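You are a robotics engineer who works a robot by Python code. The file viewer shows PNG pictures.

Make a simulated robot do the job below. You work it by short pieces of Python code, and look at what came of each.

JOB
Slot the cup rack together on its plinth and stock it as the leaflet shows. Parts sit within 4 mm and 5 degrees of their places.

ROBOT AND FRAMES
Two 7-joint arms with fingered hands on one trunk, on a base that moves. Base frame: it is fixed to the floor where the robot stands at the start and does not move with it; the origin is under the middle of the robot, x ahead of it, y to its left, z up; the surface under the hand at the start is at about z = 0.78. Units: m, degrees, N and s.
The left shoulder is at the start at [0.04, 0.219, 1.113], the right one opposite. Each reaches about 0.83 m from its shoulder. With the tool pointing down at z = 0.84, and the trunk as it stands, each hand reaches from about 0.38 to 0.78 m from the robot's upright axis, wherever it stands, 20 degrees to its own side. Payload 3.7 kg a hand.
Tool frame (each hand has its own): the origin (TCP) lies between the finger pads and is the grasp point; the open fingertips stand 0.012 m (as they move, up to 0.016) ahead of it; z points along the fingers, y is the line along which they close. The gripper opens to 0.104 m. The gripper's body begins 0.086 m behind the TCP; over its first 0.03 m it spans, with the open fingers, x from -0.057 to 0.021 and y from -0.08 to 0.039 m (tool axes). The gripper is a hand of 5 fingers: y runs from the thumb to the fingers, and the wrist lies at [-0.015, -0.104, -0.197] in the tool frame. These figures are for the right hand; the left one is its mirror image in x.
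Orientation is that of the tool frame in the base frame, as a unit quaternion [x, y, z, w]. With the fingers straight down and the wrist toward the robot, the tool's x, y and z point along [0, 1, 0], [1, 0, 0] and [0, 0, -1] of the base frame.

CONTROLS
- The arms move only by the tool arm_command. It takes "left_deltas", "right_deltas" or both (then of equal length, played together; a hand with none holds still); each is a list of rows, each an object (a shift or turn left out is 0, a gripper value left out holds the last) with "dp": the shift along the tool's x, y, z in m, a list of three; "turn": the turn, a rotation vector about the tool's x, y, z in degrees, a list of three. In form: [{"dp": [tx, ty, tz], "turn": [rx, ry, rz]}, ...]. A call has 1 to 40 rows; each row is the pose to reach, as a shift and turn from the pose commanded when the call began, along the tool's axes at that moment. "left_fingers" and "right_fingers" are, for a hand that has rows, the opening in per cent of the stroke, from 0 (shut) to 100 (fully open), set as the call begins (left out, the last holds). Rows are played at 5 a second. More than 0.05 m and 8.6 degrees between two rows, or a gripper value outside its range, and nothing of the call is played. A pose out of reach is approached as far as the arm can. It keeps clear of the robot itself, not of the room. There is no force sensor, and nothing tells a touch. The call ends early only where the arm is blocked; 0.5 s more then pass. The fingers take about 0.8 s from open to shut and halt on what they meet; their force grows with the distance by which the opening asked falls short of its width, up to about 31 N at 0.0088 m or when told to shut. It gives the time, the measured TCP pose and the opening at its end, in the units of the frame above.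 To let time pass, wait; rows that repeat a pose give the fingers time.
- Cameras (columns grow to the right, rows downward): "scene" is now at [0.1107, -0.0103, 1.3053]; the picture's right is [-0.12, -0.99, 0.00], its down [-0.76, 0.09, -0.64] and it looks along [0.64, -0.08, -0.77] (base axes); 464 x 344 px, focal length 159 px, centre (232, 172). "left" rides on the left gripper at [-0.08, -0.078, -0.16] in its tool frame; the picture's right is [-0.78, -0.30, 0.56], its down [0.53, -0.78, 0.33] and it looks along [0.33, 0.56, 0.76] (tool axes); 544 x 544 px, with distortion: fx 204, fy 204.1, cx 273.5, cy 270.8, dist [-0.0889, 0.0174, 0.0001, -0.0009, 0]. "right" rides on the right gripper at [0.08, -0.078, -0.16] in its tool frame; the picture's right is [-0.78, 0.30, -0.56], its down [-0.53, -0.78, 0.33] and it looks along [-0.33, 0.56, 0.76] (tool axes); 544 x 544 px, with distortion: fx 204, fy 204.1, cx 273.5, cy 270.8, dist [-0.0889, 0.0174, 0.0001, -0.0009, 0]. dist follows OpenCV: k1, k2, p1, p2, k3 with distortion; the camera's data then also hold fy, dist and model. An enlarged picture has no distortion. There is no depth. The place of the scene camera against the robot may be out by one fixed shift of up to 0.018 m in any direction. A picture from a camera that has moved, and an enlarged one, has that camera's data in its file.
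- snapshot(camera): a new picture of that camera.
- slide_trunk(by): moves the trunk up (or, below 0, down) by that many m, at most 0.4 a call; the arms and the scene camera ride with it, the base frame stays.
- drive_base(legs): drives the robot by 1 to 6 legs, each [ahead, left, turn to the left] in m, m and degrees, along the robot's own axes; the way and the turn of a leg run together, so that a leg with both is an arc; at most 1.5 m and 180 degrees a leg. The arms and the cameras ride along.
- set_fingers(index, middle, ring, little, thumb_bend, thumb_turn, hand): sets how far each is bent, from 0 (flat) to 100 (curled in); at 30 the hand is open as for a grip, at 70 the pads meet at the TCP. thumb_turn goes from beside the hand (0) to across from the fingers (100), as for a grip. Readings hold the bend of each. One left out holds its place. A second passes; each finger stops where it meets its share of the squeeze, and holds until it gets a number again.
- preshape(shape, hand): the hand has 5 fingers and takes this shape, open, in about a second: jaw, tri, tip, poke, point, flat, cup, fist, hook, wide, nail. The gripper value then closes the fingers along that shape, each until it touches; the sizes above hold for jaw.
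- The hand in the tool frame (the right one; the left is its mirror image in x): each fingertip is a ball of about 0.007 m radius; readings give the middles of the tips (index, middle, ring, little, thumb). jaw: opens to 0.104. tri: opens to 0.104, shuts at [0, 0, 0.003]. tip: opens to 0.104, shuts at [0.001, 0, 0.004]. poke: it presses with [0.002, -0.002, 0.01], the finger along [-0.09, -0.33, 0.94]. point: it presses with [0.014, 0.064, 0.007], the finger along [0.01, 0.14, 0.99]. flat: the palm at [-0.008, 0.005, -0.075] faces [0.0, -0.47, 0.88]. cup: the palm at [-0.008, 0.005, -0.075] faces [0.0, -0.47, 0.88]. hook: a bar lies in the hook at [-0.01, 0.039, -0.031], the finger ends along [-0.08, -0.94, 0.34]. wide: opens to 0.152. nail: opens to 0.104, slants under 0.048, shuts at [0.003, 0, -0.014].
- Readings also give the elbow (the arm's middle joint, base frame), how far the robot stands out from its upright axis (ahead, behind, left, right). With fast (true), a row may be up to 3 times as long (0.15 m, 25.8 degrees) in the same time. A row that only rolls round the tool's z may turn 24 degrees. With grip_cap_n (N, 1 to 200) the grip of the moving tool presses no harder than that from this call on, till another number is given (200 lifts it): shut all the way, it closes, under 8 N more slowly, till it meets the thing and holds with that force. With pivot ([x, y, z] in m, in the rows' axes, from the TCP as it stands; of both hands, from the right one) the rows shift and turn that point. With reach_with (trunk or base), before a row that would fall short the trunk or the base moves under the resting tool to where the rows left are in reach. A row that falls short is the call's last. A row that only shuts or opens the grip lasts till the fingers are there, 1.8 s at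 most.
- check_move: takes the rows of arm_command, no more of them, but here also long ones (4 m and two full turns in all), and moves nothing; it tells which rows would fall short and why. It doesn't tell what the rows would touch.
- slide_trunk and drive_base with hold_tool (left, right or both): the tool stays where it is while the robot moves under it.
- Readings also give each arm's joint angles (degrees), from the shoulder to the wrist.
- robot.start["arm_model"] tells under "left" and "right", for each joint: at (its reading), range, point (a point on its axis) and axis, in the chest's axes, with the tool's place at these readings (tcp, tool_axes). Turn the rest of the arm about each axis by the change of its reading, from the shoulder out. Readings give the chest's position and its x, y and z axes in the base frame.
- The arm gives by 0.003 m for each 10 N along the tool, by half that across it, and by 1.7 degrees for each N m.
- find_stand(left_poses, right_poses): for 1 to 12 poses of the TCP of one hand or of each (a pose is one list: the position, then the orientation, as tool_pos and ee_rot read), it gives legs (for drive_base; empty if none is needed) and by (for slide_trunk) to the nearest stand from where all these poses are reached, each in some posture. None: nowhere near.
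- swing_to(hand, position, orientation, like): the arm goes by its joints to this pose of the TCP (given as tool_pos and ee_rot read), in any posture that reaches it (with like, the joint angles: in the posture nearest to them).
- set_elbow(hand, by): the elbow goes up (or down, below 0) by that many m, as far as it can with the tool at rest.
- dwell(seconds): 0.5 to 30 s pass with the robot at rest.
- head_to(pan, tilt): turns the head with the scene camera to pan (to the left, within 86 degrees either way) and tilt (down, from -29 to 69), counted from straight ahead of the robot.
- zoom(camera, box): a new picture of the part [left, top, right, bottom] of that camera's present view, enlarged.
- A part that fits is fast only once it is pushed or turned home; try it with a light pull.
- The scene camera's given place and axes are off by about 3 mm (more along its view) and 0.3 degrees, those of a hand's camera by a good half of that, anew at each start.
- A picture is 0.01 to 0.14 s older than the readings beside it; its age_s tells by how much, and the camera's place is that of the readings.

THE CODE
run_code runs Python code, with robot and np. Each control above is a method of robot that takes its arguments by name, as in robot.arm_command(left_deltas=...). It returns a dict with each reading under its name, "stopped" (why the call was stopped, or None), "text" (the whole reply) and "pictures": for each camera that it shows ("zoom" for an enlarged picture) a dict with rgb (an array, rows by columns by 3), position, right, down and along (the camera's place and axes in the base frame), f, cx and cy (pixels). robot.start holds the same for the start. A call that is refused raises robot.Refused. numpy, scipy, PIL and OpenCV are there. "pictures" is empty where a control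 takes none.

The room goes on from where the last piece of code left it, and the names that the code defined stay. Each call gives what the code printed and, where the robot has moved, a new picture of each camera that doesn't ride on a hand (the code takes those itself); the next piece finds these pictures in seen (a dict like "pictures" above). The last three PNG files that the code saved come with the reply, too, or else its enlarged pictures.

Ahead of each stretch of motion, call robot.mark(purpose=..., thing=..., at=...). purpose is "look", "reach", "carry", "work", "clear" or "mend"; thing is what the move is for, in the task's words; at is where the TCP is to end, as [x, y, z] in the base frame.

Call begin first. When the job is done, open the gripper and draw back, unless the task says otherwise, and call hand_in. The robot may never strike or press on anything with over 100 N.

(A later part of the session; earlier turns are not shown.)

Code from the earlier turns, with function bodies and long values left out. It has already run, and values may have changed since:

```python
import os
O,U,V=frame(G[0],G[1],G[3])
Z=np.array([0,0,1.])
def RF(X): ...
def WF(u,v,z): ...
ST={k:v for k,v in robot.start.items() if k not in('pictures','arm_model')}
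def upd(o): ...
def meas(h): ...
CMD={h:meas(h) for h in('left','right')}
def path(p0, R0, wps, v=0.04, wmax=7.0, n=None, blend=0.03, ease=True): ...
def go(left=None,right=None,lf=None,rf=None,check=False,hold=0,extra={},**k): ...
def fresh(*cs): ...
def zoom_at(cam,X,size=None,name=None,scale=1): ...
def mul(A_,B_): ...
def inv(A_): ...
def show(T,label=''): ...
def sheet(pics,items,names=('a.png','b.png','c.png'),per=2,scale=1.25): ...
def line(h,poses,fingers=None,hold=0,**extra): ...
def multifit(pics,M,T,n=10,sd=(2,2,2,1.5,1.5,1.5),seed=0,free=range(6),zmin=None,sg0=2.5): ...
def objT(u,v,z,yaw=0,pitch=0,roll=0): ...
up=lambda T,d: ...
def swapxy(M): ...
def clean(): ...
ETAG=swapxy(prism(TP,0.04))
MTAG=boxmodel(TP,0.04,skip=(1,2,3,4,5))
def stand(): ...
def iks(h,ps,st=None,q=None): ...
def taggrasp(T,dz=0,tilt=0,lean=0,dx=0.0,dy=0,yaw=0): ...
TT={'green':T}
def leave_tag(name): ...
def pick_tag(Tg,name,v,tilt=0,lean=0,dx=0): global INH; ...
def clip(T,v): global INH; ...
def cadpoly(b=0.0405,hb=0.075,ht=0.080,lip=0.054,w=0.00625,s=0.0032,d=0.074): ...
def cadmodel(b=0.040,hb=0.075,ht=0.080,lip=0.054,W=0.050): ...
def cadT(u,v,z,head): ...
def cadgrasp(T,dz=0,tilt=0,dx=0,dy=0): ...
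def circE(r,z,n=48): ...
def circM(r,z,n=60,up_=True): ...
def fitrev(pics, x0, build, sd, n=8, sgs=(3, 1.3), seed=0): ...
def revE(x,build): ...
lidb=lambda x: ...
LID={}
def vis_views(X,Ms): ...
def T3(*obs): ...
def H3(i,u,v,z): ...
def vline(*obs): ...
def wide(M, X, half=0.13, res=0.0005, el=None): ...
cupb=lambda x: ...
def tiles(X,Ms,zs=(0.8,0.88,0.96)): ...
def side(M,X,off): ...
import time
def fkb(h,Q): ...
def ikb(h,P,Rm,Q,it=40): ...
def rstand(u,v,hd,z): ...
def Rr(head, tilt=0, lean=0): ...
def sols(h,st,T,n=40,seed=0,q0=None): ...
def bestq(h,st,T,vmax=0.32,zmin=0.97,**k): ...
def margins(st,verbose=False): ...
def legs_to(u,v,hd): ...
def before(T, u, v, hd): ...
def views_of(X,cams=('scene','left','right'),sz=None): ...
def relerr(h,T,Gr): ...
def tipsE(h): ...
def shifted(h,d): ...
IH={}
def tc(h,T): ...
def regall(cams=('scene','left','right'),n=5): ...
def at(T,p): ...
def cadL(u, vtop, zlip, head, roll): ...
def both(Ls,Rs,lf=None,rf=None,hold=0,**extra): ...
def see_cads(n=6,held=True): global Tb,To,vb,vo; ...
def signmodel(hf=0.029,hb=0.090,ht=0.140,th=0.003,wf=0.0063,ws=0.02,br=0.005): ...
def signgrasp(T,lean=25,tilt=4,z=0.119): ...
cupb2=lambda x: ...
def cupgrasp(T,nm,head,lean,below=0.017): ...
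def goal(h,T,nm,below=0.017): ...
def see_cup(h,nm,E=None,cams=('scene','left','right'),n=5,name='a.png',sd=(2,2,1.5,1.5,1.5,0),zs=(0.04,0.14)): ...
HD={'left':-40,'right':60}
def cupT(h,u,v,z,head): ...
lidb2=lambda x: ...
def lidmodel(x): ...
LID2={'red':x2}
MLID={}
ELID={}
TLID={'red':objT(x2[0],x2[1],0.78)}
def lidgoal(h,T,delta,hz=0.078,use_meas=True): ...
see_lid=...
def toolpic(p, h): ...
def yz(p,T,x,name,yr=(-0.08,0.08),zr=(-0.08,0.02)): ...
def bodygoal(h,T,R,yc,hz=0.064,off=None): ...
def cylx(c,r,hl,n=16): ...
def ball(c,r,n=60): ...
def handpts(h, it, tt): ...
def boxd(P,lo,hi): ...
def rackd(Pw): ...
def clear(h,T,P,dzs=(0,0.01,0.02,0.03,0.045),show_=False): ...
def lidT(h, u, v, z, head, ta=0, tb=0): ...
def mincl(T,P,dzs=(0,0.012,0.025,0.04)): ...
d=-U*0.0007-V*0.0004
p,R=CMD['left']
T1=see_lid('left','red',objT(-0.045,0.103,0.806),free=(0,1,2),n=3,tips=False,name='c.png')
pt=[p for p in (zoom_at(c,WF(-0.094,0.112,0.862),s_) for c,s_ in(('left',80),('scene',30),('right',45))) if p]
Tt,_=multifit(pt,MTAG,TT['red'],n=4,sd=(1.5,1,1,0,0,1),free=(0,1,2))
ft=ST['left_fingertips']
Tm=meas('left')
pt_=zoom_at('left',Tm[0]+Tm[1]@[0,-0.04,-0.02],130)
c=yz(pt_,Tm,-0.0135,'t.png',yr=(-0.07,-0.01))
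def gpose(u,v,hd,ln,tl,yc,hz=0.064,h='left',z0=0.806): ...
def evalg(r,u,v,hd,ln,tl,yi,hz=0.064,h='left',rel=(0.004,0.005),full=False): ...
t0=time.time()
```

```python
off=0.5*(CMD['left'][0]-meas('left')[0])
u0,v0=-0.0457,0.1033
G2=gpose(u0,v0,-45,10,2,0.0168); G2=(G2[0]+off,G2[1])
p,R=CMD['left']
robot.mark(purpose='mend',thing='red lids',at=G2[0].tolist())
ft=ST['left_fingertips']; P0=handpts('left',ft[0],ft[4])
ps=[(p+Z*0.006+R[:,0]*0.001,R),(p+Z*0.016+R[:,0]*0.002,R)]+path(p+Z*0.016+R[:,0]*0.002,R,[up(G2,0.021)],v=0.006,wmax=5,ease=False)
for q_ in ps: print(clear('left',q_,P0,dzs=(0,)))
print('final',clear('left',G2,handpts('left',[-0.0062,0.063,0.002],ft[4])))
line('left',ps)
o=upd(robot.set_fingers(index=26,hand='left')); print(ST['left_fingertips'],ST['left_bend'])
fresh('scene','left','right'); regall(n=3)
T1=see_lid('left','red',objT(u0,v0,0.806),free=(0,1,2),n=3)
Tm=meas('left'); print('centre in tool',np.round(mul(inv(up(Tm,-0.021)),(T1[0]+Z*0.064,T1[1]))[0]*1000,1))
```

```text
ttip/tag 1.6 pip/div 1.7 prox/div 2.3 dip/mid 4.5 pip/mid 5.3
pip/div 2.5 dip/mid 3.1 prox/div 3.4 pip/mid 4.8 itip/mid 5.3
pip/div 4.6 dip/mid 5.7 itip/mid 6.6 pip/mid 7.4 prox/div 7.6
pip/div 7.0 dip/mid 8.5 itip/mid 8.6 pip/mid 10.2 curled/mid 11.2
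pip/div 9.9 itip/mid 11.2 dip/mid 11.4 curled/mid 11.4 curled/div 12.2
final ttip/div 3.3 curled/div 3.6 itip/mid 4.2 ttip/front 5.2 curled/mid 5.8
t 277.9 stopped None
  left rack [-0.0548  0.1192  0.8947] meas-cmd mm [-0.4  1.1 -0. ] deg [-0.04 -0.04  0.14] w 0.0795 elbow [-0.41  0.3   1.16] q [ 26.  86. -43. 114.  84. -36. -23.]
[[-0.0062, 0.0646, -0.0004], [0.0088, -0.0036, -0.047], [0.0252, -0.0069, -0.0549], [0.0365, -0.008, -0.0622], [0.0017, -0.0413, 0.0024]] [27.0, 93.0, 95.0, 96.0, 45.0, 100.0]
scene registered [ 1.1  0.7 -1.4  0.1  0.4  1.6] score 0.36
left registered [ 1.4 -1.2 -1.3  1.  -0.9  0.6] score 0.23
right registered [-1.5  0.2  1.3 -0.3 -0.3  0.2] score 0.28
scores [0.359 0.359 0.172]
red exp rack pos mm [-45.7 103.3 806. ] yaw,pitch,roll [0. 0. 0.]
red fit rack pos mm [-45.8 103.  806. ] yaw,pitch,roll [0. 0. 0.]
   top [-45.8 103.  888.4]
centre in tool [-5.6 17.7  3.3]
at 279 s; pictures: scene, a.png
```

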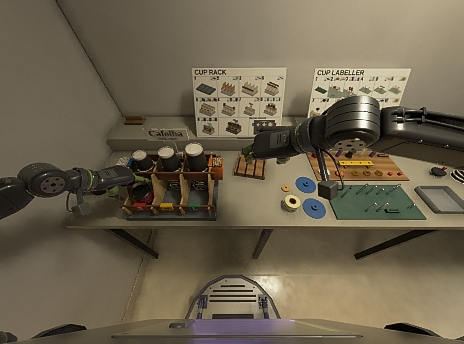

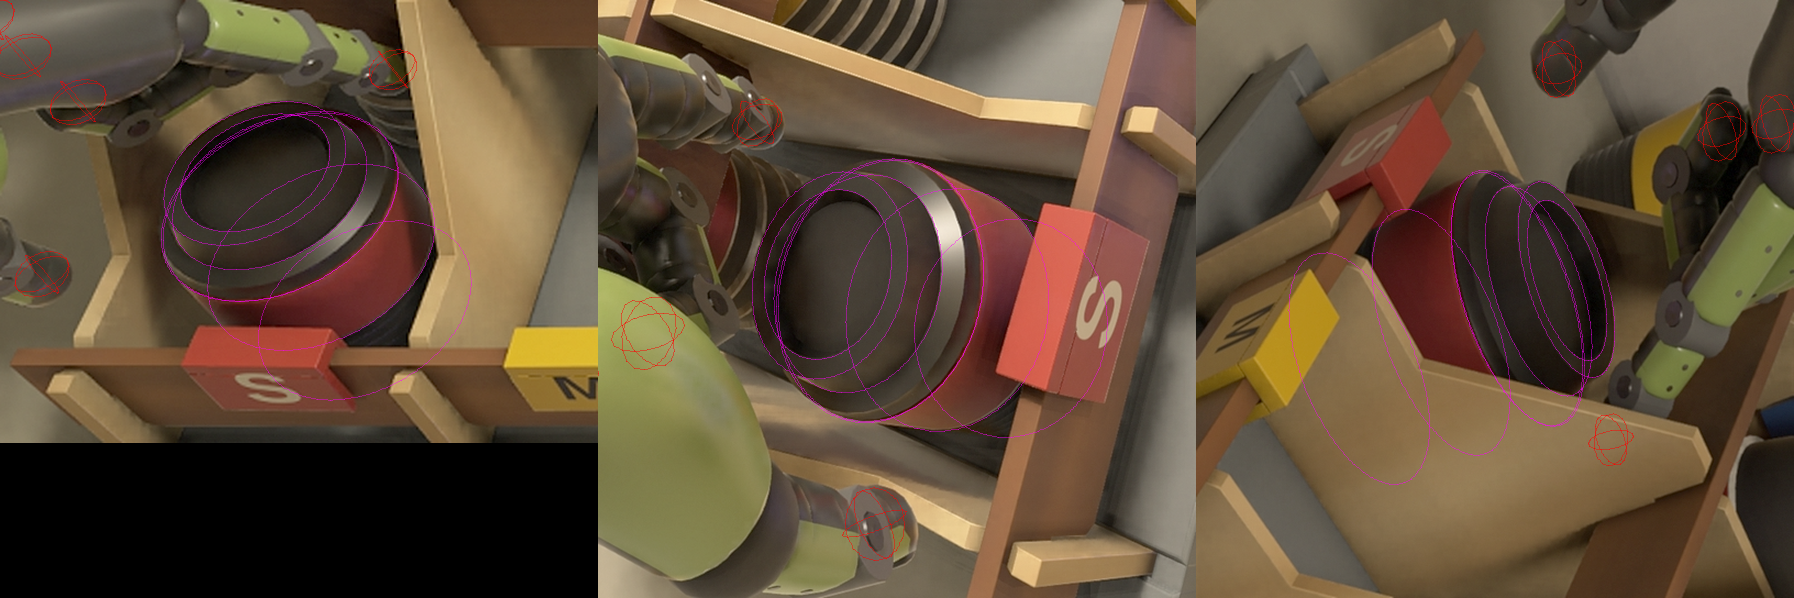

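```python
def gpose(u,v,hd,ln,tl,yc,hz=0.064,h='left',z0=0.806):
    s=1 if h=='left' else -1; R=Rr(hd,tl,ln*s); return (WF(u,v,z0+hz)-R@np.array([-0.0026*s,yc,0.003]),R)
def evalg(r,u,v,hd,ln,tl,yi,hz=0.064,h='left',rel=(0.0055,0.006),full=False):
    s=1 if h=='left' else -1; rc=r+0.0055; yc=yi-rc
    P=handpts(h,[-0.0062*s,yi+rel[0],0.0005],[0.001*s,yc-rc-rel[1],0.003]); T=gpose(u,v,hd,ln,tl,yc,hz,h)
    return clear(h,T,P) if full else mincl(T,P,dzs=(0,0.015,0.035))
for nm,r,pos in(('red',0.0344,((-0.0458,0.103),(-0.0465,0.1))),('yellow',0.0387,((-0.0465,0.0),)),('green',0.0415,((-0.045,-0.1),))):
    for hs,ls in(((-47,-44,-41,-38,-35),(3,6,9,12)),((47,50,53,56),(-8,-4,0))):
        res=[(min(evalg(r,u,v,hd,ln,tl,yi) for u,v in pos),hd,ln,tl,yi) for hd in hs for ln in ls for tl in(-3,0,3) for yi in(0.054,0.057)]
        res.sort(reverse=True); print(nm,[np.round(a,3).tolist() for a in res[:3]]); print('    ',evalg(r,*pos[0],*res[0][1:],full=True))
```

```text
red [[4.446, -41.0, 9.0, 0.0, 0.057], [4.325, -41.0, 12.0, 3.0, 0.057], [4.294, -41.0, 9.0, 3.0, 0.057]]
     itip/mid 4.5 curled/div 5.8 ttip/div 6.0 dip/mid 6.6 pip/div 7.4
red [[4.443, 50.0, 0.0, 3.0, 0.057], [4.436, 50.0, -4.0, 3.0, 0.057], [4.436, 50.0, -4.0, 3.0, 0.054]]
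     itip/mid 4.4 itip/div 4.5 dip/mid 4.7 pip/mid 5.8 dip/div 6.0
yellow [[2.082, -41.0, 9.0, 3.0, 0.057], [1.997, -41.0, 6.0, 3.0, 0.054], [1.997, -41.0, 6.0, 3.0, 0.057]]
     itip/mid 2.1 pip/div 2.7 ttip/front 2.8 dip/div 3.6 itip/div 4.5
yellow [[2.565, 50.0, -8.0, 3.0, 0.057], [2.565, 50.0, -8.0, 3.0, 0.054], [2.555, 53.0, 0.0, 3.0, 0.057]]
     itip/mid 2.6 ttip/front 2.7 itip/div 4.1 dip/mid 4.2 ttip/div 4.4
green [[0.341, -44.0, 6.0, 3.0, 0.057], [-0.57, -44.0, 9.0, 3.0, 0.057], [-1.086, -47.0, 6.0, 3.0, 0.057]]
     itip/mid 0.3 curled/mid 0.4 dip/div 0.5 pip/div 0.6 curled/div 0.7
green [[0.322, 53.0, 0.0, 3.0, 0.057], [0.322, 53.0, 0.0, 3.0, 0.054], [0.23, 53.0, -4.0, 3.0, 0.057]]
     itip/div 0.3 ttip/div 0.9 itip/mid 1.1 dip/mid 1.2 dip/div 1.9
at 279 s; pictures: none, as the robot has not moved
```

```python
o=upd(robot.set_fingers(thumb_bend=53,hand='left')); print(ST['left_fingertips'][4],ST['left_bend'])
G2=gpose(-0.0458,0.103,-41,9,1,0.0172); G2=(G2[0]+off,G2[1])
line('left',[up(G2,0.017),up(G2,0.009),up(G2,0.002),G2])
o=upd(robot.set_fingers(index=31.5,thumb_bend=63,hand='left')); print(ST['left_fingertips'],ST['left_bend'])
fresh('scene','left','right'); regall(n=3)
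T1=see_lid('left','red',objT(-0.0458,0.103,0.806),free=(0,1,2,3,4),n=4,sd=(1,1,1,1,1,0))
Tm=meas('left'); print('centre in tool',np.round(mul(inv(Tm),(T1[0]+Z*0.064,T1[1]))[0]*1000,1))
```

```text
[0.0004, -0.0305, 0.0022] [27.0, 93.0, 95.0, 96.0, 48.0, 100.0]
t 280.9 stopped None
  left rack [-0.0583  0.1174  0.8729] meas-cmd mm [-1.1  1.7  0. ] deg [-0.03 -0.15  0.36] w 0.0794 elbow [-0.4   0.3   1.15] q [ 25.  84. -45. 114.  76. -36. -14.]
[[-0.0062, 0.0564, 0.003], [0.0088, -0.0036, -0.047], [0.0252, -0.0069, -0.0549], [0.0365, -0.008, -0.0622], [-0.0019, -0.0223, 0.0035]] [31.0, 93.0, 95.0, 96.0, 45.0, 100.0]
scene registered [ 0.6  0.9 -1.1  0.3  0.6  1.5] score 0.36
left registered [-0.2  2.2 -1.8 -0.3  0.   0.1] score 0.25
right registered [-1.9  0.   0.9 -0.3  0.1  0.7] score 0.28
scores [0.284 0.284 0.284 0.28 ]
red exp rack pos mm [-45.8 103.  806. ] yaw,pitch,roll [0. 0. 0.]
red fit rack pos mm [-46.4 104.  806. ] yaw,pitch,roll [ 0.   -0.02 -0.19]
   top [-46.5 104.2 888.4]
centre in tool [-2.4 16.1  4.8]
at 282 s; pictures: scene, a.png
```

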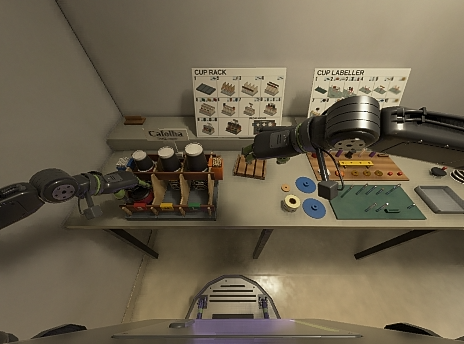

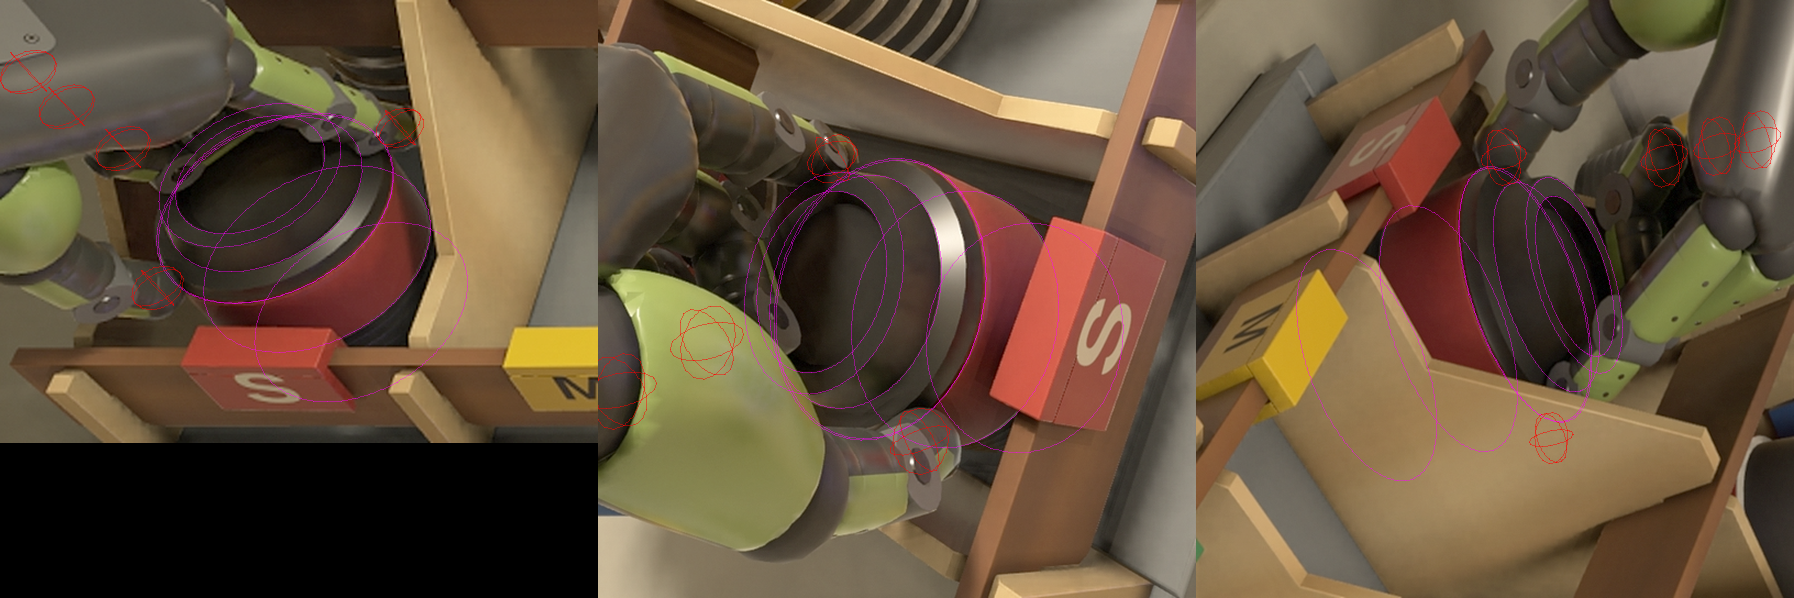

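```python
p,R=CMD['left']; d=-V*0.0038
line('left',[(p+Z*0.0025,R),(p+Z*0.0025+d,R),(p+Z*0.001+d,R),(p-Z*0.0005+d,R)])
o=upd(robot.set_fingers(index=27,thumb_bend=54,hand='left')); print(ST['left_fingertips'],ST['left_bend'])
fresh('scene','left','right'); regall(n=4)
T1=see_lid('left','red',objT(-0.0465,0.1,0.806),free=(0,1,2),n=4,sd=(1,1,1,1,1,0))
pt=[p for p in (zoom_at(c,WF(-0.094,0.095,0.86),s_) for c,s_ in(('left',100),('scene',30),('right',45))) if p]
Tt,_=multifit(pt,MTAG,TT['red'],n=4,sd=(1.5,1,1,0,0,1),free=(0,1,2)); show(Tt,'tag now'); TT['red']=Tt
```

```text
t 283.3 stopped None
  left rack [-0.0583  0.1126  0.8745] meas-cmd mm [-1.1  0.7  2.1] deg [-0.22 -0.33  0.34] w 0.0634 elbow [-0.41  0.3   1.15] q [ 25.  84. -44. 115.  74. -36. -12.]
[[-0.0065, 0.0635, 0.0008], [0.0088, -0.0036, -0.047], [0.0252, -0.0069, -0.0549], [0.0365, -0.008, -0.0622], [0.002, -0.03, 0.0017]] [28.0, 93.0, 95.0, 96.0, 51.0, 100.0]
scene registered [ 1.6  1.6 -0.4 -0.3  1.   0.9] score 0.36
left registered [ 0.6 -0.3 -0.9 -1.2  0.   0.9] score 0.24
right registered [-2.3 -0.2  0.6 -0.2  0.5  0.8] score 0.28
scores [0.288 0.288 0.288 0.155]
red exp rack pos mm [-46.5 100.  806. ] yaw,pitch,roll [0. 0. 0.]
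red fit rack pos mm [-48.5 103.2 806. ] yaw,pitch,roll [0. 0. 0.]
   top [-48.5 103.2 888.4]
scores [0.356 0.356 0.356 0.356]
tag now rack pos mm [-93.7  94.3 840.1] yaw,pitch,roll [-89.57   0.     0.  ]
at 284 s; pictures: scene, a.png
```

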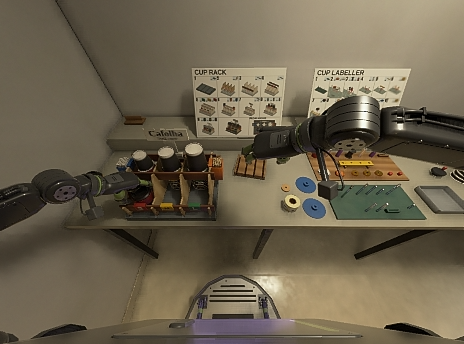

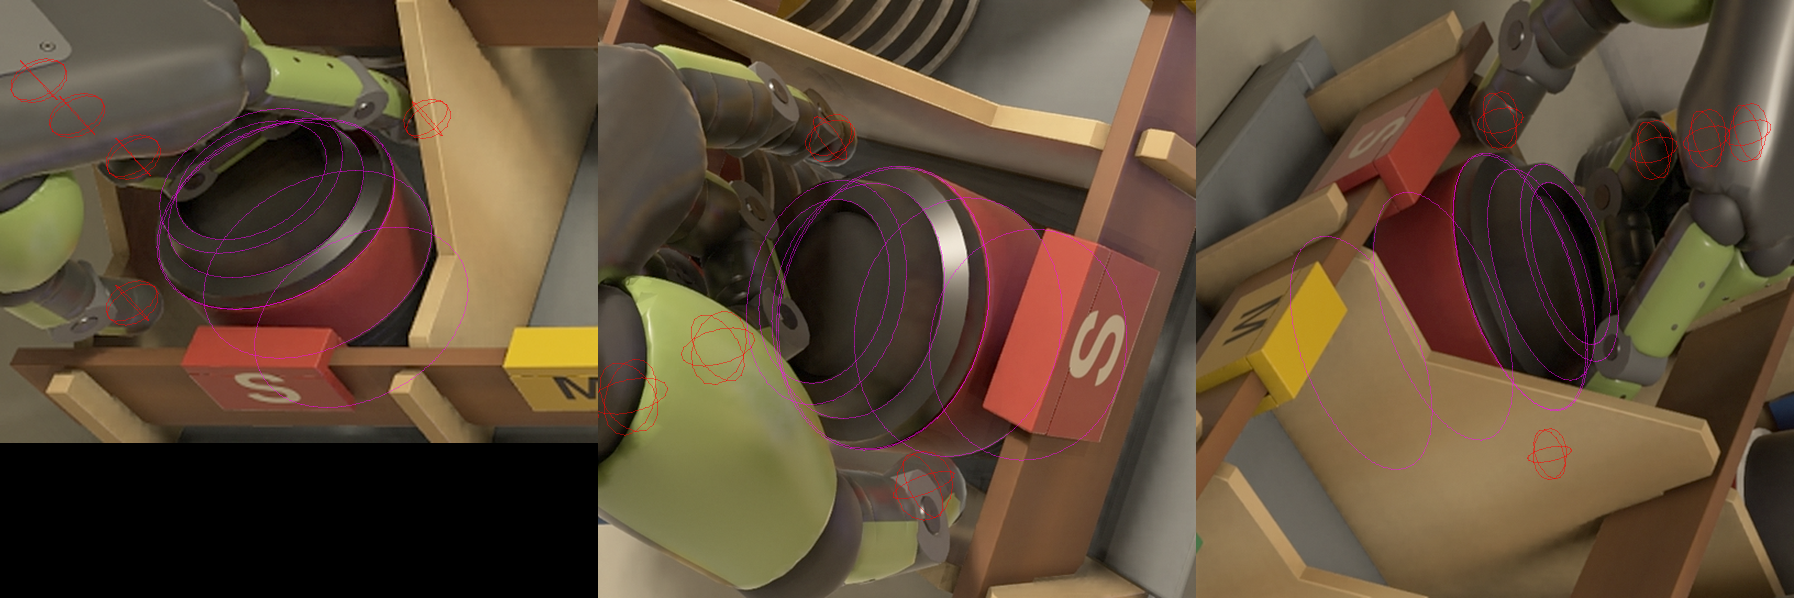

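```python
Tm=meas('left'); print('centre in tool',np.round(mul(inv(Tm),(T1[0]+Z*0.064,T1[1]))[0]*1000,1))
o=upd(robot.set_fingers(thumb_bend=57.8,hand='left')); print(ST['left_fingertips'],ST['left_bend'])
fresh('scene','left','right'); regall(n=4)
T1=see_lid('left','red',objT(-0.0465,0.1,0.806),free=(0,1,2,3,4),n=4,sd=(1,1,1,1,1,0))
```

```text
centre in tool [-0.8 14.8  3.3]
[[-0.0065, 0.0635, 0.0008], [0.0088, -0.0036, -0.047], [0.0252, -0.0069, -0.0549], [0.0365, -0.008, -0.0622], [0.0, -0.0251, 0.003]] [28.0, 93.0, 95.0, 96.0, 49.0, 100.0]
scene registered [ 1.2  0.7 -0.7 -0.2  0.5  1.3] score 0.36
left registered [ 0.9  0.  -1.2 -0.7  0.3  0.7] score 0.24
right registered [-1.9  0.1  0.8 -0.3  0.1  0.7] score 0.28
scores [0.294 0.293 0.293 0.292]
red exp rack pos mm [-46.5 100.  806. ] yaw,pitch,roll [0. 0. 0.]
red fit rack pos mm [-49.4 101.5 805.8] yaw,pitch,roll [-0.01  0.92 -0.49]
   top [-48.1 102.2 888.1]
at 285 s; pictures: scene, a.png
```

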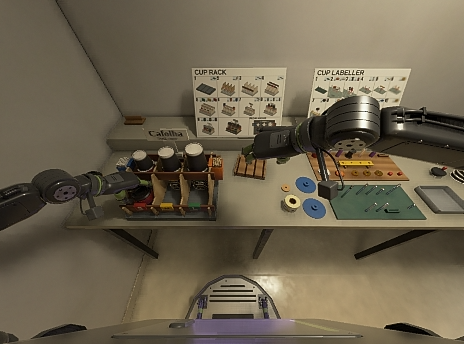

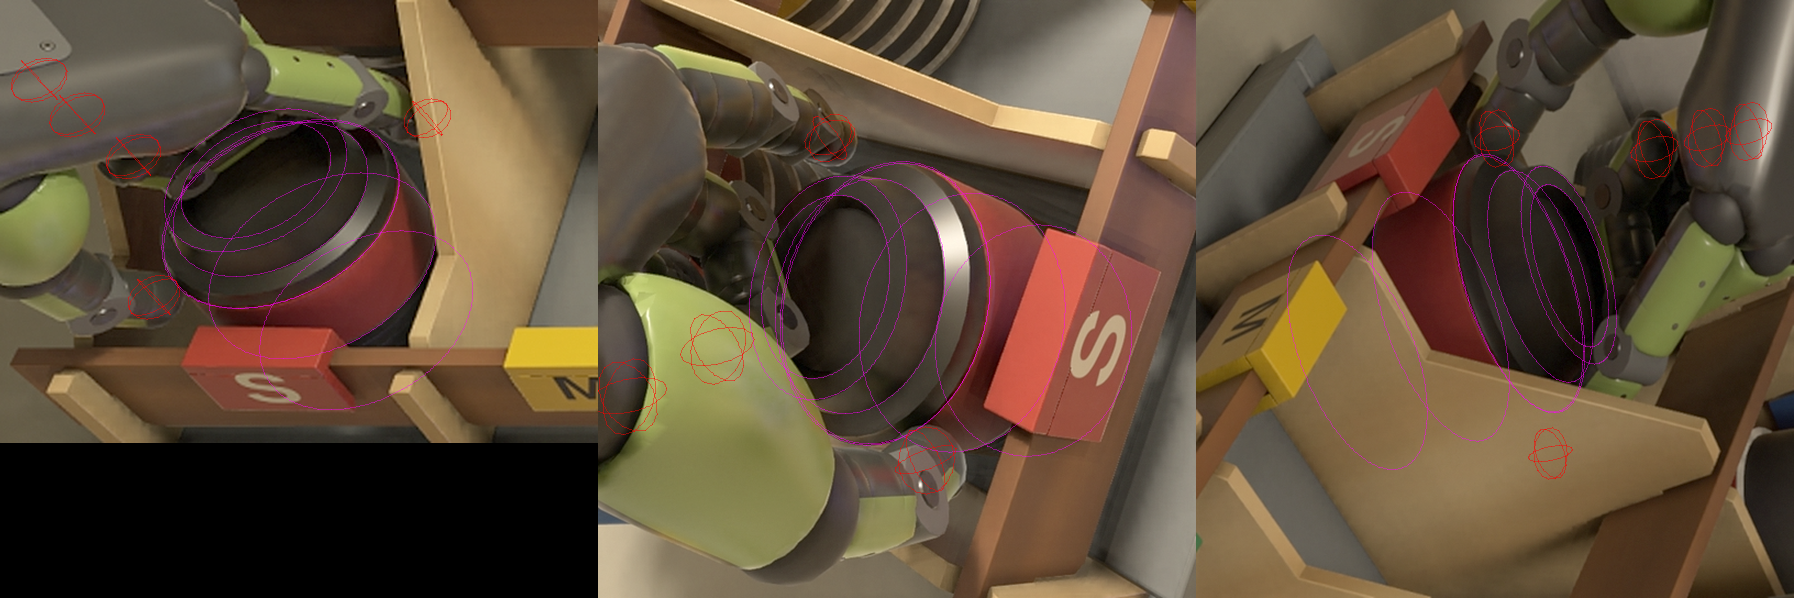

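```python
p,R=CMD['left']; d=U*0.0024-V*0.0018
line('left',[(p+d*0.5,R),(p+d,R),(p+d,R),(p+Z*0.001,R),(p+Z*0.012,R)])
fresh('scene','left','right'); regall(n=4)
T1=see_lid('left','red',objT(-0.0465,0.1,0.806),free=(0,1,2),n=4,sd=(1,1,1,1,1,0))
```

```text
t 286.5 stopped None
  left rack [-0.0586  0.1134  0.8858] meas-cmd mm [-1.5  1.5  1.4] deg [-0.13 -0.19  0.24] w 0.0732 elbow [-0.41  0.3   1.15] q [ 26.  84. -44. 116.  76. -38. -13.]
scene registered [ 1.2  0.7 -0.9 -0.1  0.5  1.5] score 0.35
left registered [ 0.4  1.6 -0.3  0.2  0.4  0.9] score 0.23
right registered [-2.7  0.1  1.1 -0.7  0.4  0.6] score 0.28
scores [0.336 0.336 0.336 0.336]
red exp rack pos mm [-46.5 100.  806. ] yaw,pitch,roll [0. 0. 0.]
red fit rack pos mm [-44.9  99.4 805.9] yaw,pitch,roll [0. 0. 0.]
   top [-44.9  99.4 888.3]
at 287 s; pictures: scene, a.png
```

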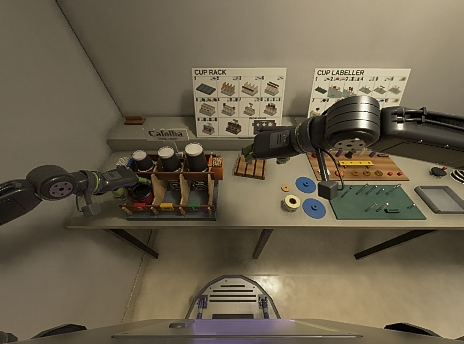

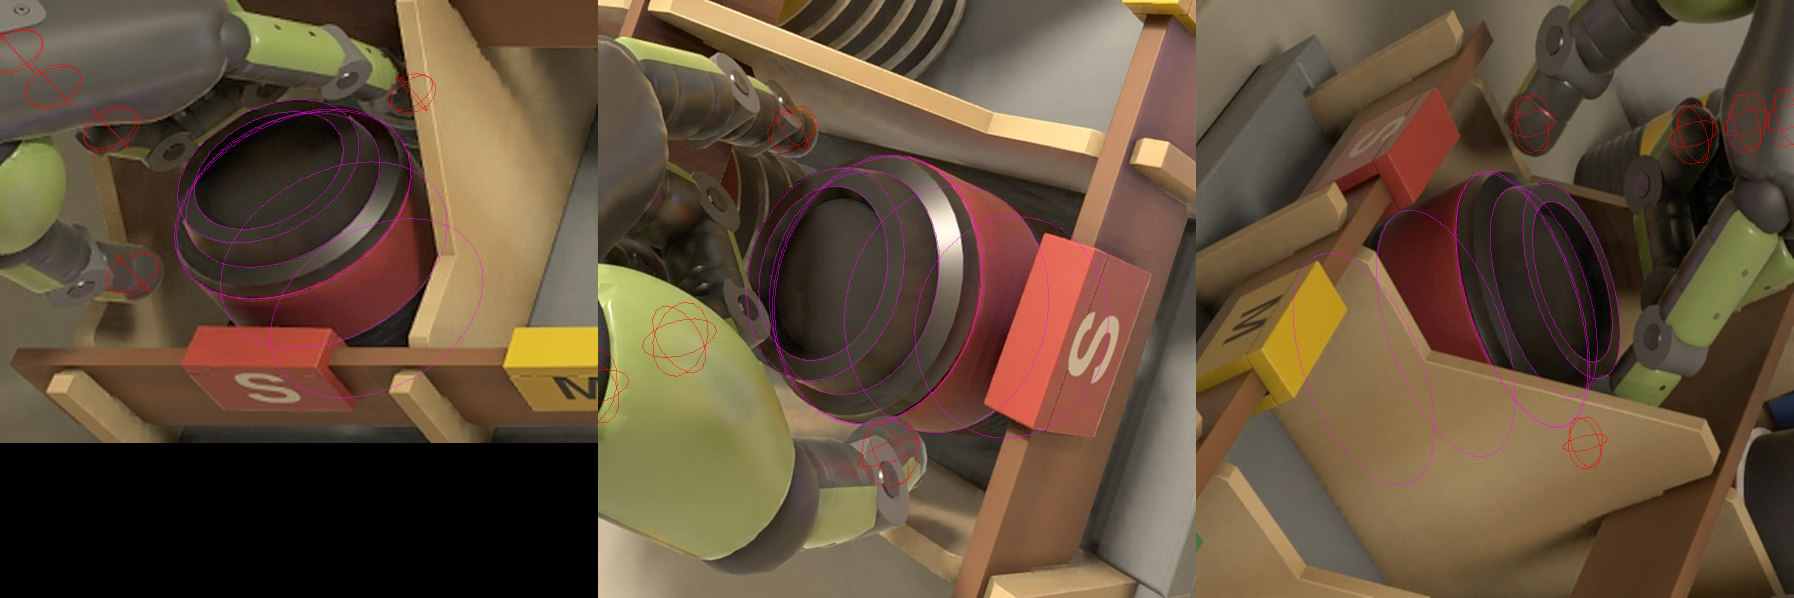

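```python
LIDP={'red':T1}
it=np.array(ST['left_fingertips'][0]); R=CMD['left'][1]
off=0.5*(off+CMD['left'][0]-meas('left')[0])
def itip(u,v,z,R=R): return (WF(u,v,z)-R@it+off,R)
print(RF(CMD['left'][0]+R@it-off))
LW=[up(CMD['left'],0.022),itip(-0.06,0.066,0.91),itip(-0.094,0.0635,0.895),itip(-0.094,0.0635,0.872)]
ft=ST['left_fingertips']; P0=handpts('left',ft[0],ft[4])
print(min(mincl(q_,P0,dzs=(0,)) for q_ in path(*CMD['left'],LW,v=0.004,blend=0.008)[3:-3]))
o=go(left=LW,check=True,v=0.018,blend=0.008)
if 'every row is in reach' in o['text']:
    robot.mark(purpose='mend',thing='red tag',at=itip(-0.094,0.074,0.871)[0].tolist())
    go(left=LW,v=0.018,blend=0.008)
    def see_redtag():
        global Tt
        fresh('scene','left','right'); regall(n=3)
        pt=[p for p in (zoom_at(c,WF(-0.094,0.085,0.862),s_) for c,s_ in(('left',90),('scene',30),('right',45))) if p]
        Tt,_=multifit(pt,MTAG,TT['red'],n=6,sd=(3,1,1,0,0,1),free=(0,1,2)); show(Tt,'tag now'); TT['red']=Tt
        sheet(pt,[(ETAG,Tt,(0,255,255,110)),tipsE('left')],names=('a.png',),per=3,scale=1.1)
        Tm=meas('left'); print('index tip',np.round(RF(Tm[0]+Tm[1]@np.array(ST['left_fingertips'][0]))*1000,1))
    see_redtag()
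```

```text
[-0.0142  0.0663  0.8845]
3.736949846587372
9 rows; every row is in reach
left fingertips at the last pose, as now bent (base frame): [[0.48, 0.164, 0.871], [0.45, 0.224, 0.92], [0.46, 0.236, 0.93], [0.469, 0.242, 0.939], [0.438, 0.241, 0.869]]
t 288.6 stopped None
  left rack [-0.1395  0.1092  0.8723] meas-cmd mm [-2.5  0.1  0.4] deg [-0.17 -0.08  0.35] w 0.0732 elbow [-0.44  0.3   1.23] q [ 21.  99. -56. 129.  61. -20.   4.]
scene registered [ 0.7  0.8 -0.7 -0.2  0.6  1.2] score 0.36
left registered [-0.2  1.4 -1.8 -1.3  0.6  0.4] score 0.25
right registered [-1.2  1.3 -0.5 -1.1 -0.5  1.1] score 0.28
scores [0.242 0.242 0.242 0.18  0.178 0.171]
tag now rack pos mm [-94.4  94.1 840.7] yaw,pitch,roll [-89.57   0.     0.  ]
index tip [-95.4  63.  871.8]
at 289 s; pictures: scene, a.png
```

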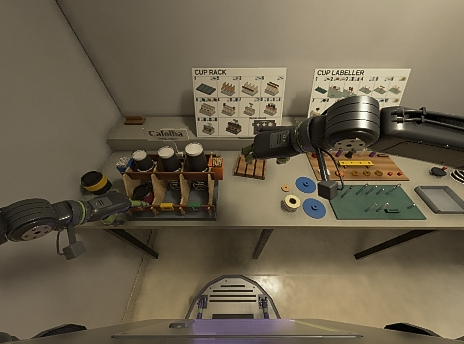

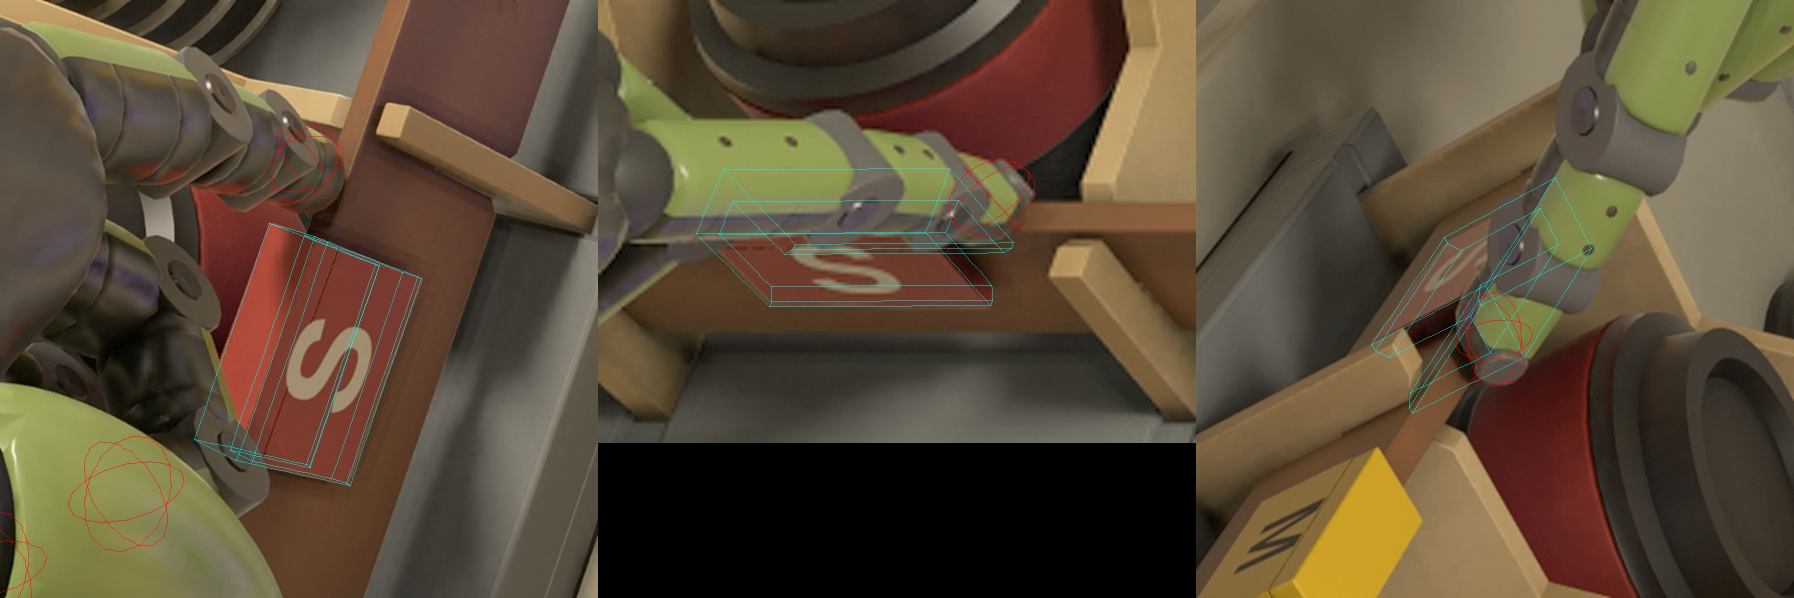

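```python
p,R=CMD['left']; p=p-Z*0.001+U*0.0007
line('left',[(p+V*d,R) for d in (0.003,0.006,0.009)])
see_redtag()
```

```text
t 289.5 stopped None
  left rack [-0.137   0.1198  0.8728] meas-cmd mm [-0.7  1.8  1.9] deg [ 0.1  -0.12  0.15] w 0.0732 elbow [-0.44  0.3   1.23] q [ 20. 100. -55. 127.  66. -18.  -1.]
scene registered [ 1.3  0.  -0.4 -0.5  0.2  1.2] score 0.37
left registered [-0.8  0.3 -2.4 -1.1  0.6 -0.2] score 0.25
right registered [-0.7  1.  -0.4 -0.8 -0.7  0.9] score 0.28
scores [0.281 0.281 0.193 0.189 0.182 0.182]
tag now rack pos mm [-93.9  99.8 840.8] yaw,pitch,roll [-89.57   0.     0.  ]
index tip [-93.   73.5 872.1]
at 290 s; pictures: scene, a.png
```

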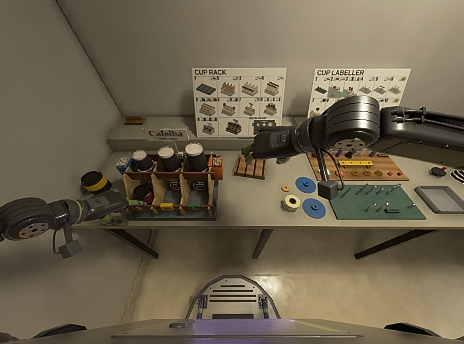

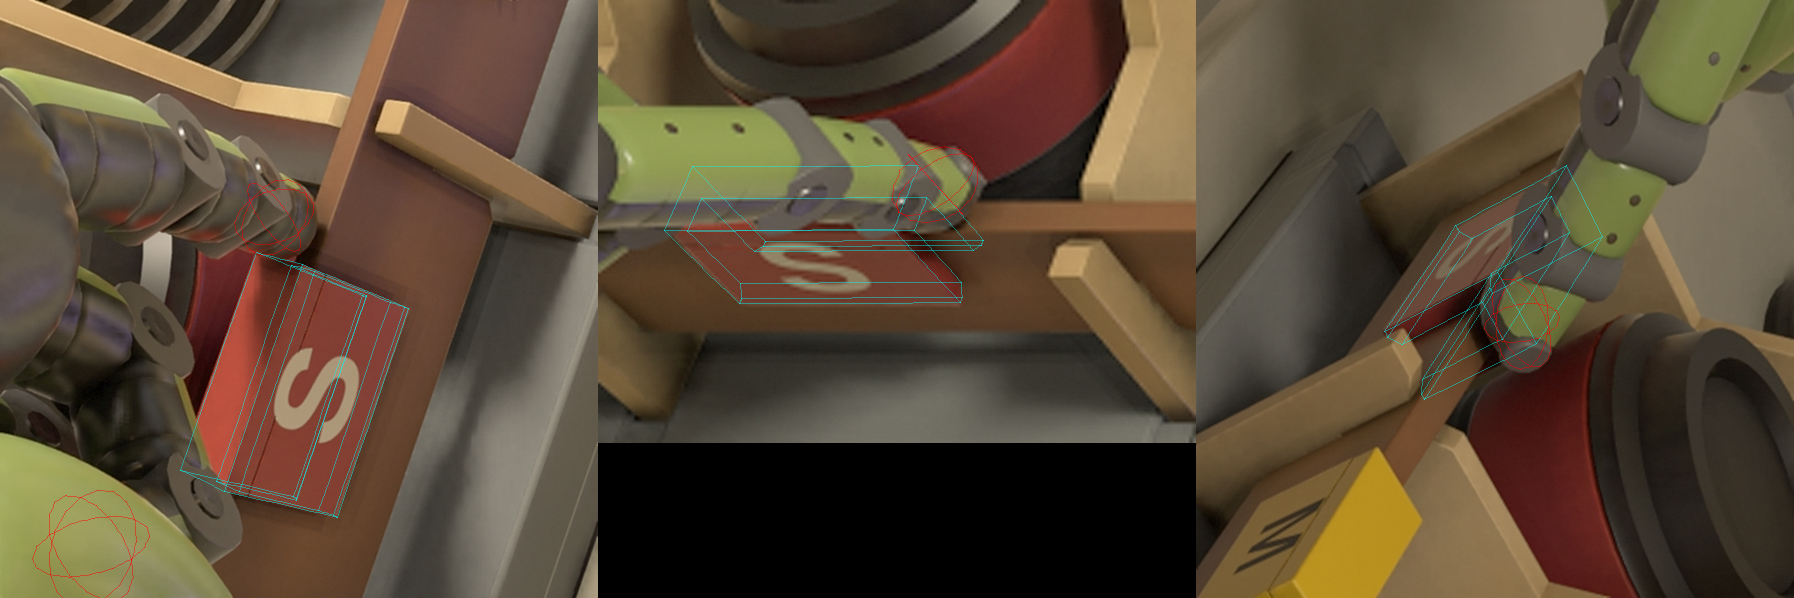

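```python
x=LID['yellow']; dr=x[4]-LID['red'][4]
xr=LID2['red'].copy(); xr[6:8]=[0.0335,0.8495]
xy=xr.copy(); xy[0:2]=x[0:2]; xy[[2,4,6,8]]+=[x[2]-xr[2],x[2]-xr[2],dr,dr]; LID2['yellow']=xy; MLID['yellow'],ELID['yellow']=lidmodel(xy); TLID['yellow']=objT(x[0],x[1],0.78)
MLID['red'],ELID['red']=lidmodel(xr)
GYL=gpose(x[0],x[1],25,9,3,0.0128,z0=0.78); GYL=(GYL[0]+off,GYL[1]); p,R=CMD['left']
LW=[(p-V*0.003+Z*0.02,R),(WF(-0.135,0.14,0.94),Rr(-36,1,9)),(WF(-0.09,0.26,0.95),Rr(-5,2,9)),(GYL[0]+Z*0.075-U*0.015-V*0.012,GYL[1]),up(GYL,0.032)]
o=go(left=LW,check=True,v=0.032,blend=0.015)
P0=handpts('left',[-0.0062,0.0635,0.001],[0.001,-0.041,0.002]); W_=np.concatenate(list(P0.values())+[np.array([[0.057,0.039,-0.086],[0.057,-0.08,-0.116]])])
print('wall gap',0.421-max(RF(a)[1] for a in GYL[0]+W_@GYL[1].T))
if 'every row is in reach' in o['text']:
    robot.mark(purpose='reach',thing='yellow lids',at=GYL[0].tolist())
    upd(robot.set_fingers(thumb_bend=46,hand='left'))
    go(left=LW,v=0.032,blend=0.015,extra=dict(grip_cap_n=12))
    print(ST['left_fingertips'],ST['left_shape'])
    fresh('scene','left','right'); regall(('scene',),n=3)
    T1=see_lid('left','yellow',TLID['yellow'],cams=('left','scene'))
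    Tm=meas('left'); print('centre in tool',np.round(mul(inv(up(Tm,-0.032)),(T1[0]+Z*0.064,T1[1]))[0]*1000,1))
```

```text
15 rows; every row is in reach
left fingertips at the last pose, as now bent (base frame): [[0.735, 0.403, 0.88], [0.666, 0.4, 0.926], [0.66, 0.414, 0.936], [0.657, 0.424, 0.945], [0.647, 0.396, 0.874]]
wall gap 0.024231884543196747
t 293.8 stopped None
  left rack [0.0229 0.3467 0.878 ] meas-cmd mm [-1.3  3.1  0.1] deg [0.11 0.3  0.33] w 0.0823 elbow [-0.37  0.28  1.11] q [ 34.  72. -40.  82.  45. -55.  38.]
[[-0.0063, 0.058, 0.0022], [0.0088, -0.0036, -0.047], [0.0252, -0.0069, -0.0549], [0.0365, -0.008, -0.0622], [0.0019, -0.0389, 0.0026]] fingers
scene registered [ 1.1  1.1 -1.  -0.   0.7  1.4] score 0.38
scores [0.428 0.428 0.428 0.428 0.428]
yellow exp rack pos mm [ 36. 348. 780.] yaw,pitch,roll [0. 0. 0.]
yellow fit rack pos mm [ 36.4 347.3 780.7] yaw,pitch,roll [0. 0. 0.]
   top [ 36.4 347.3 863.1]
centre in tool [-5.5 12.4  1. ]
at 294 s; pictures: scene, a.png
```

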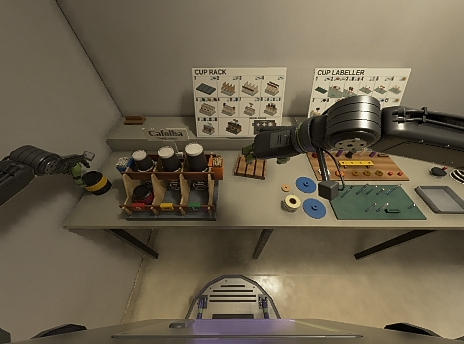

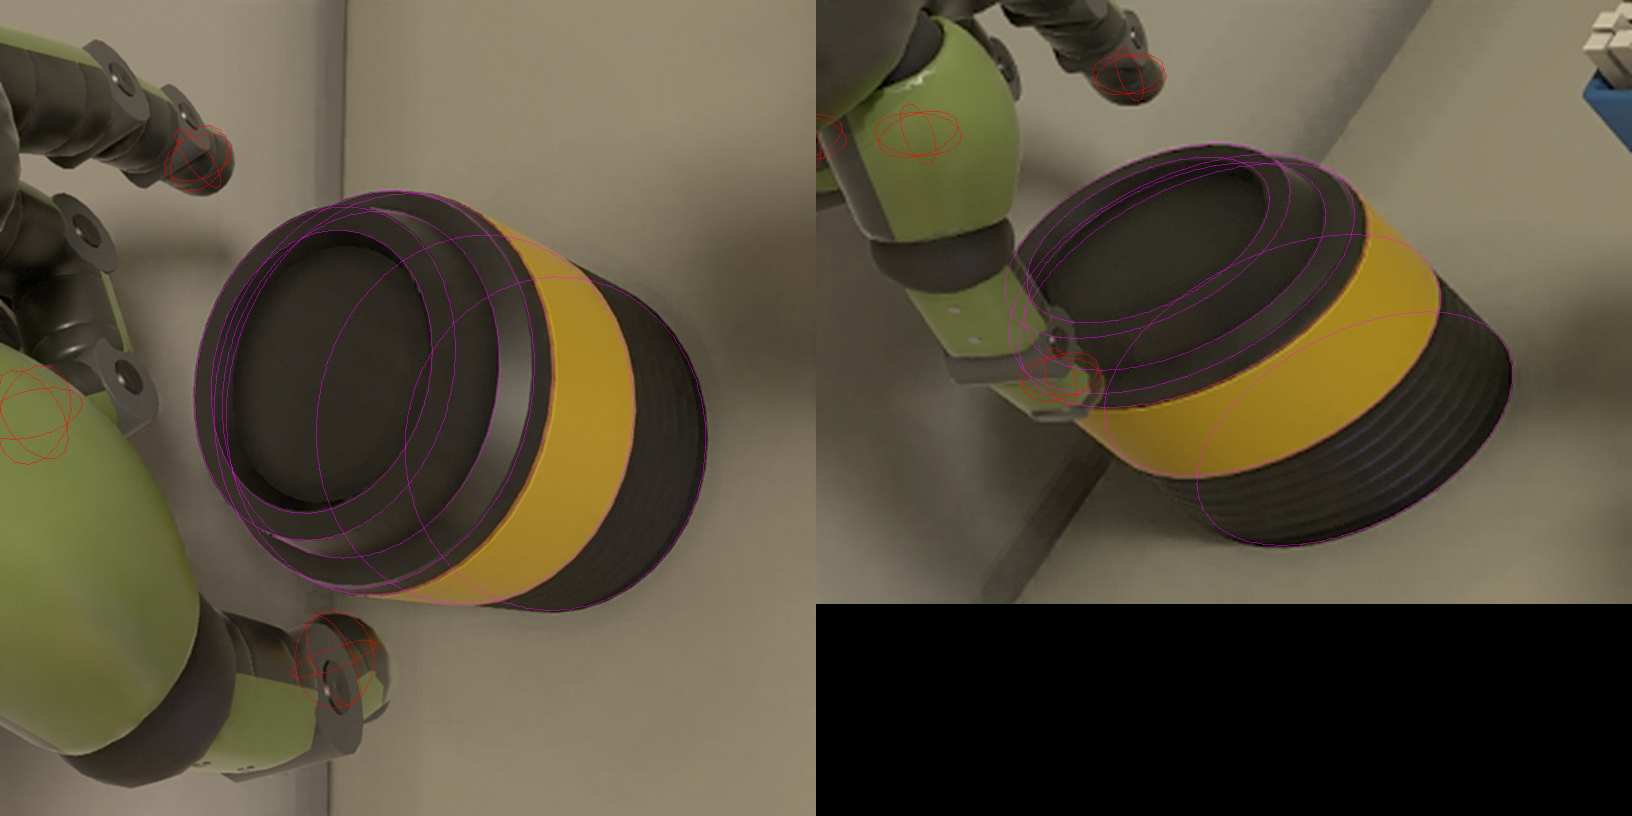

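```python
R=GYL[1]; G3=(GYL[0]+R@np.array([-0.0025,0.0028,0])+Z*0.0008,R)
line('left',[up(G3,0.024),up(G3,0.013),up(G3,0.004),G3])
o=upd(robot.set_fingers(index=34,thumb_bend=57,hand='left')); print(ST['left_fingertips'],ST['left_bend'])
IH['left']=mul(inv(G3),TLID['yellow']); HD['left']=25
robot.mark(purpose='carry',thing='yellow lids',at=lidT('left',-0.0465,0,0.806,-41)[0].tolist())
line('left',[up(G3,d) for d in (0.002,0.009,0.02)]); print(ST['left_fingertips'],ST['left_bend'])
fresh('scene','left','right'); regall(('scene',),n=3)
T1=see_lid('left','yellow',mul(CMD['left'],IH['left']),cams=('left','scene'),free=(0,1,2,3,4),n=6,sd=(2,2,3,3,3,0))
Tm=meas('left'); print('centre in tool',np.round(mul(inv(Tm),mul(T1,(Z*0.064,np.eye(3))))[0]*1000,1))
```

```text
t 295.5 stopped None
  left rack [0.0264 0.345  0.8467] meas-cmd mm [-1.4  2.5  0.3] deg [0.11 0.3  0.33] w 0.0823 elbow [-0.36  0.27  1.09] q [ 32.  69. -40.  80.  42. -52.  39.]
[[-0.0061, 0.0646, -0.0004], [0.0088, -0.0036, -0.047], [0.0252, -0.0069, -0.0549], [0.0365, -0.008, -0.0622], [-0.0021, -0.0241, 0.0041]] [25.0, 93.0, 95.0, 96.0, 47.0, 100.0]
t 297.6 stopped None
  left rack [0.0238 0.3436 0.8679] meas-cmd mm [-4.   1.1  1.5] deg [0.04 0.21 0.32] w 0.0738 elbow [-0.36  0.28  1.1 ] q [ 33.  71. -40.  81.  44. -54.  38.]
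[[-0.0061, 0.0646, -0.0004], [0.0088, -0.0036, -0.047], [0.0252, -0.0069, -0.0549], [0.0365, -0.008, -0.0622], [-0.0021, -0.0241, 0.0041]] [26.0, 93.0, 95.0, 96.0, 46.0, 100.0]
scene registered [ 0.5  1.2 -1.4  0.3  0.7  1.5] score 0.38
scores [0.347 0.347 0.175 0.158 0.134 0.134]
yellow exp rack pos mm [ 36. 348. 800.] yaw,pitch,roll [ 0.  0. -0.]
yellow fit rack pos mm [ 43.6 348.2 801.9] yaw,pitch,roll [-0.02 -0.51 -1.  ]
   top [ 42.8 349.7 884.3]
centre in tool [-3.4 19.7  2.4]
at 298 s; pictures: scene, a.png
```

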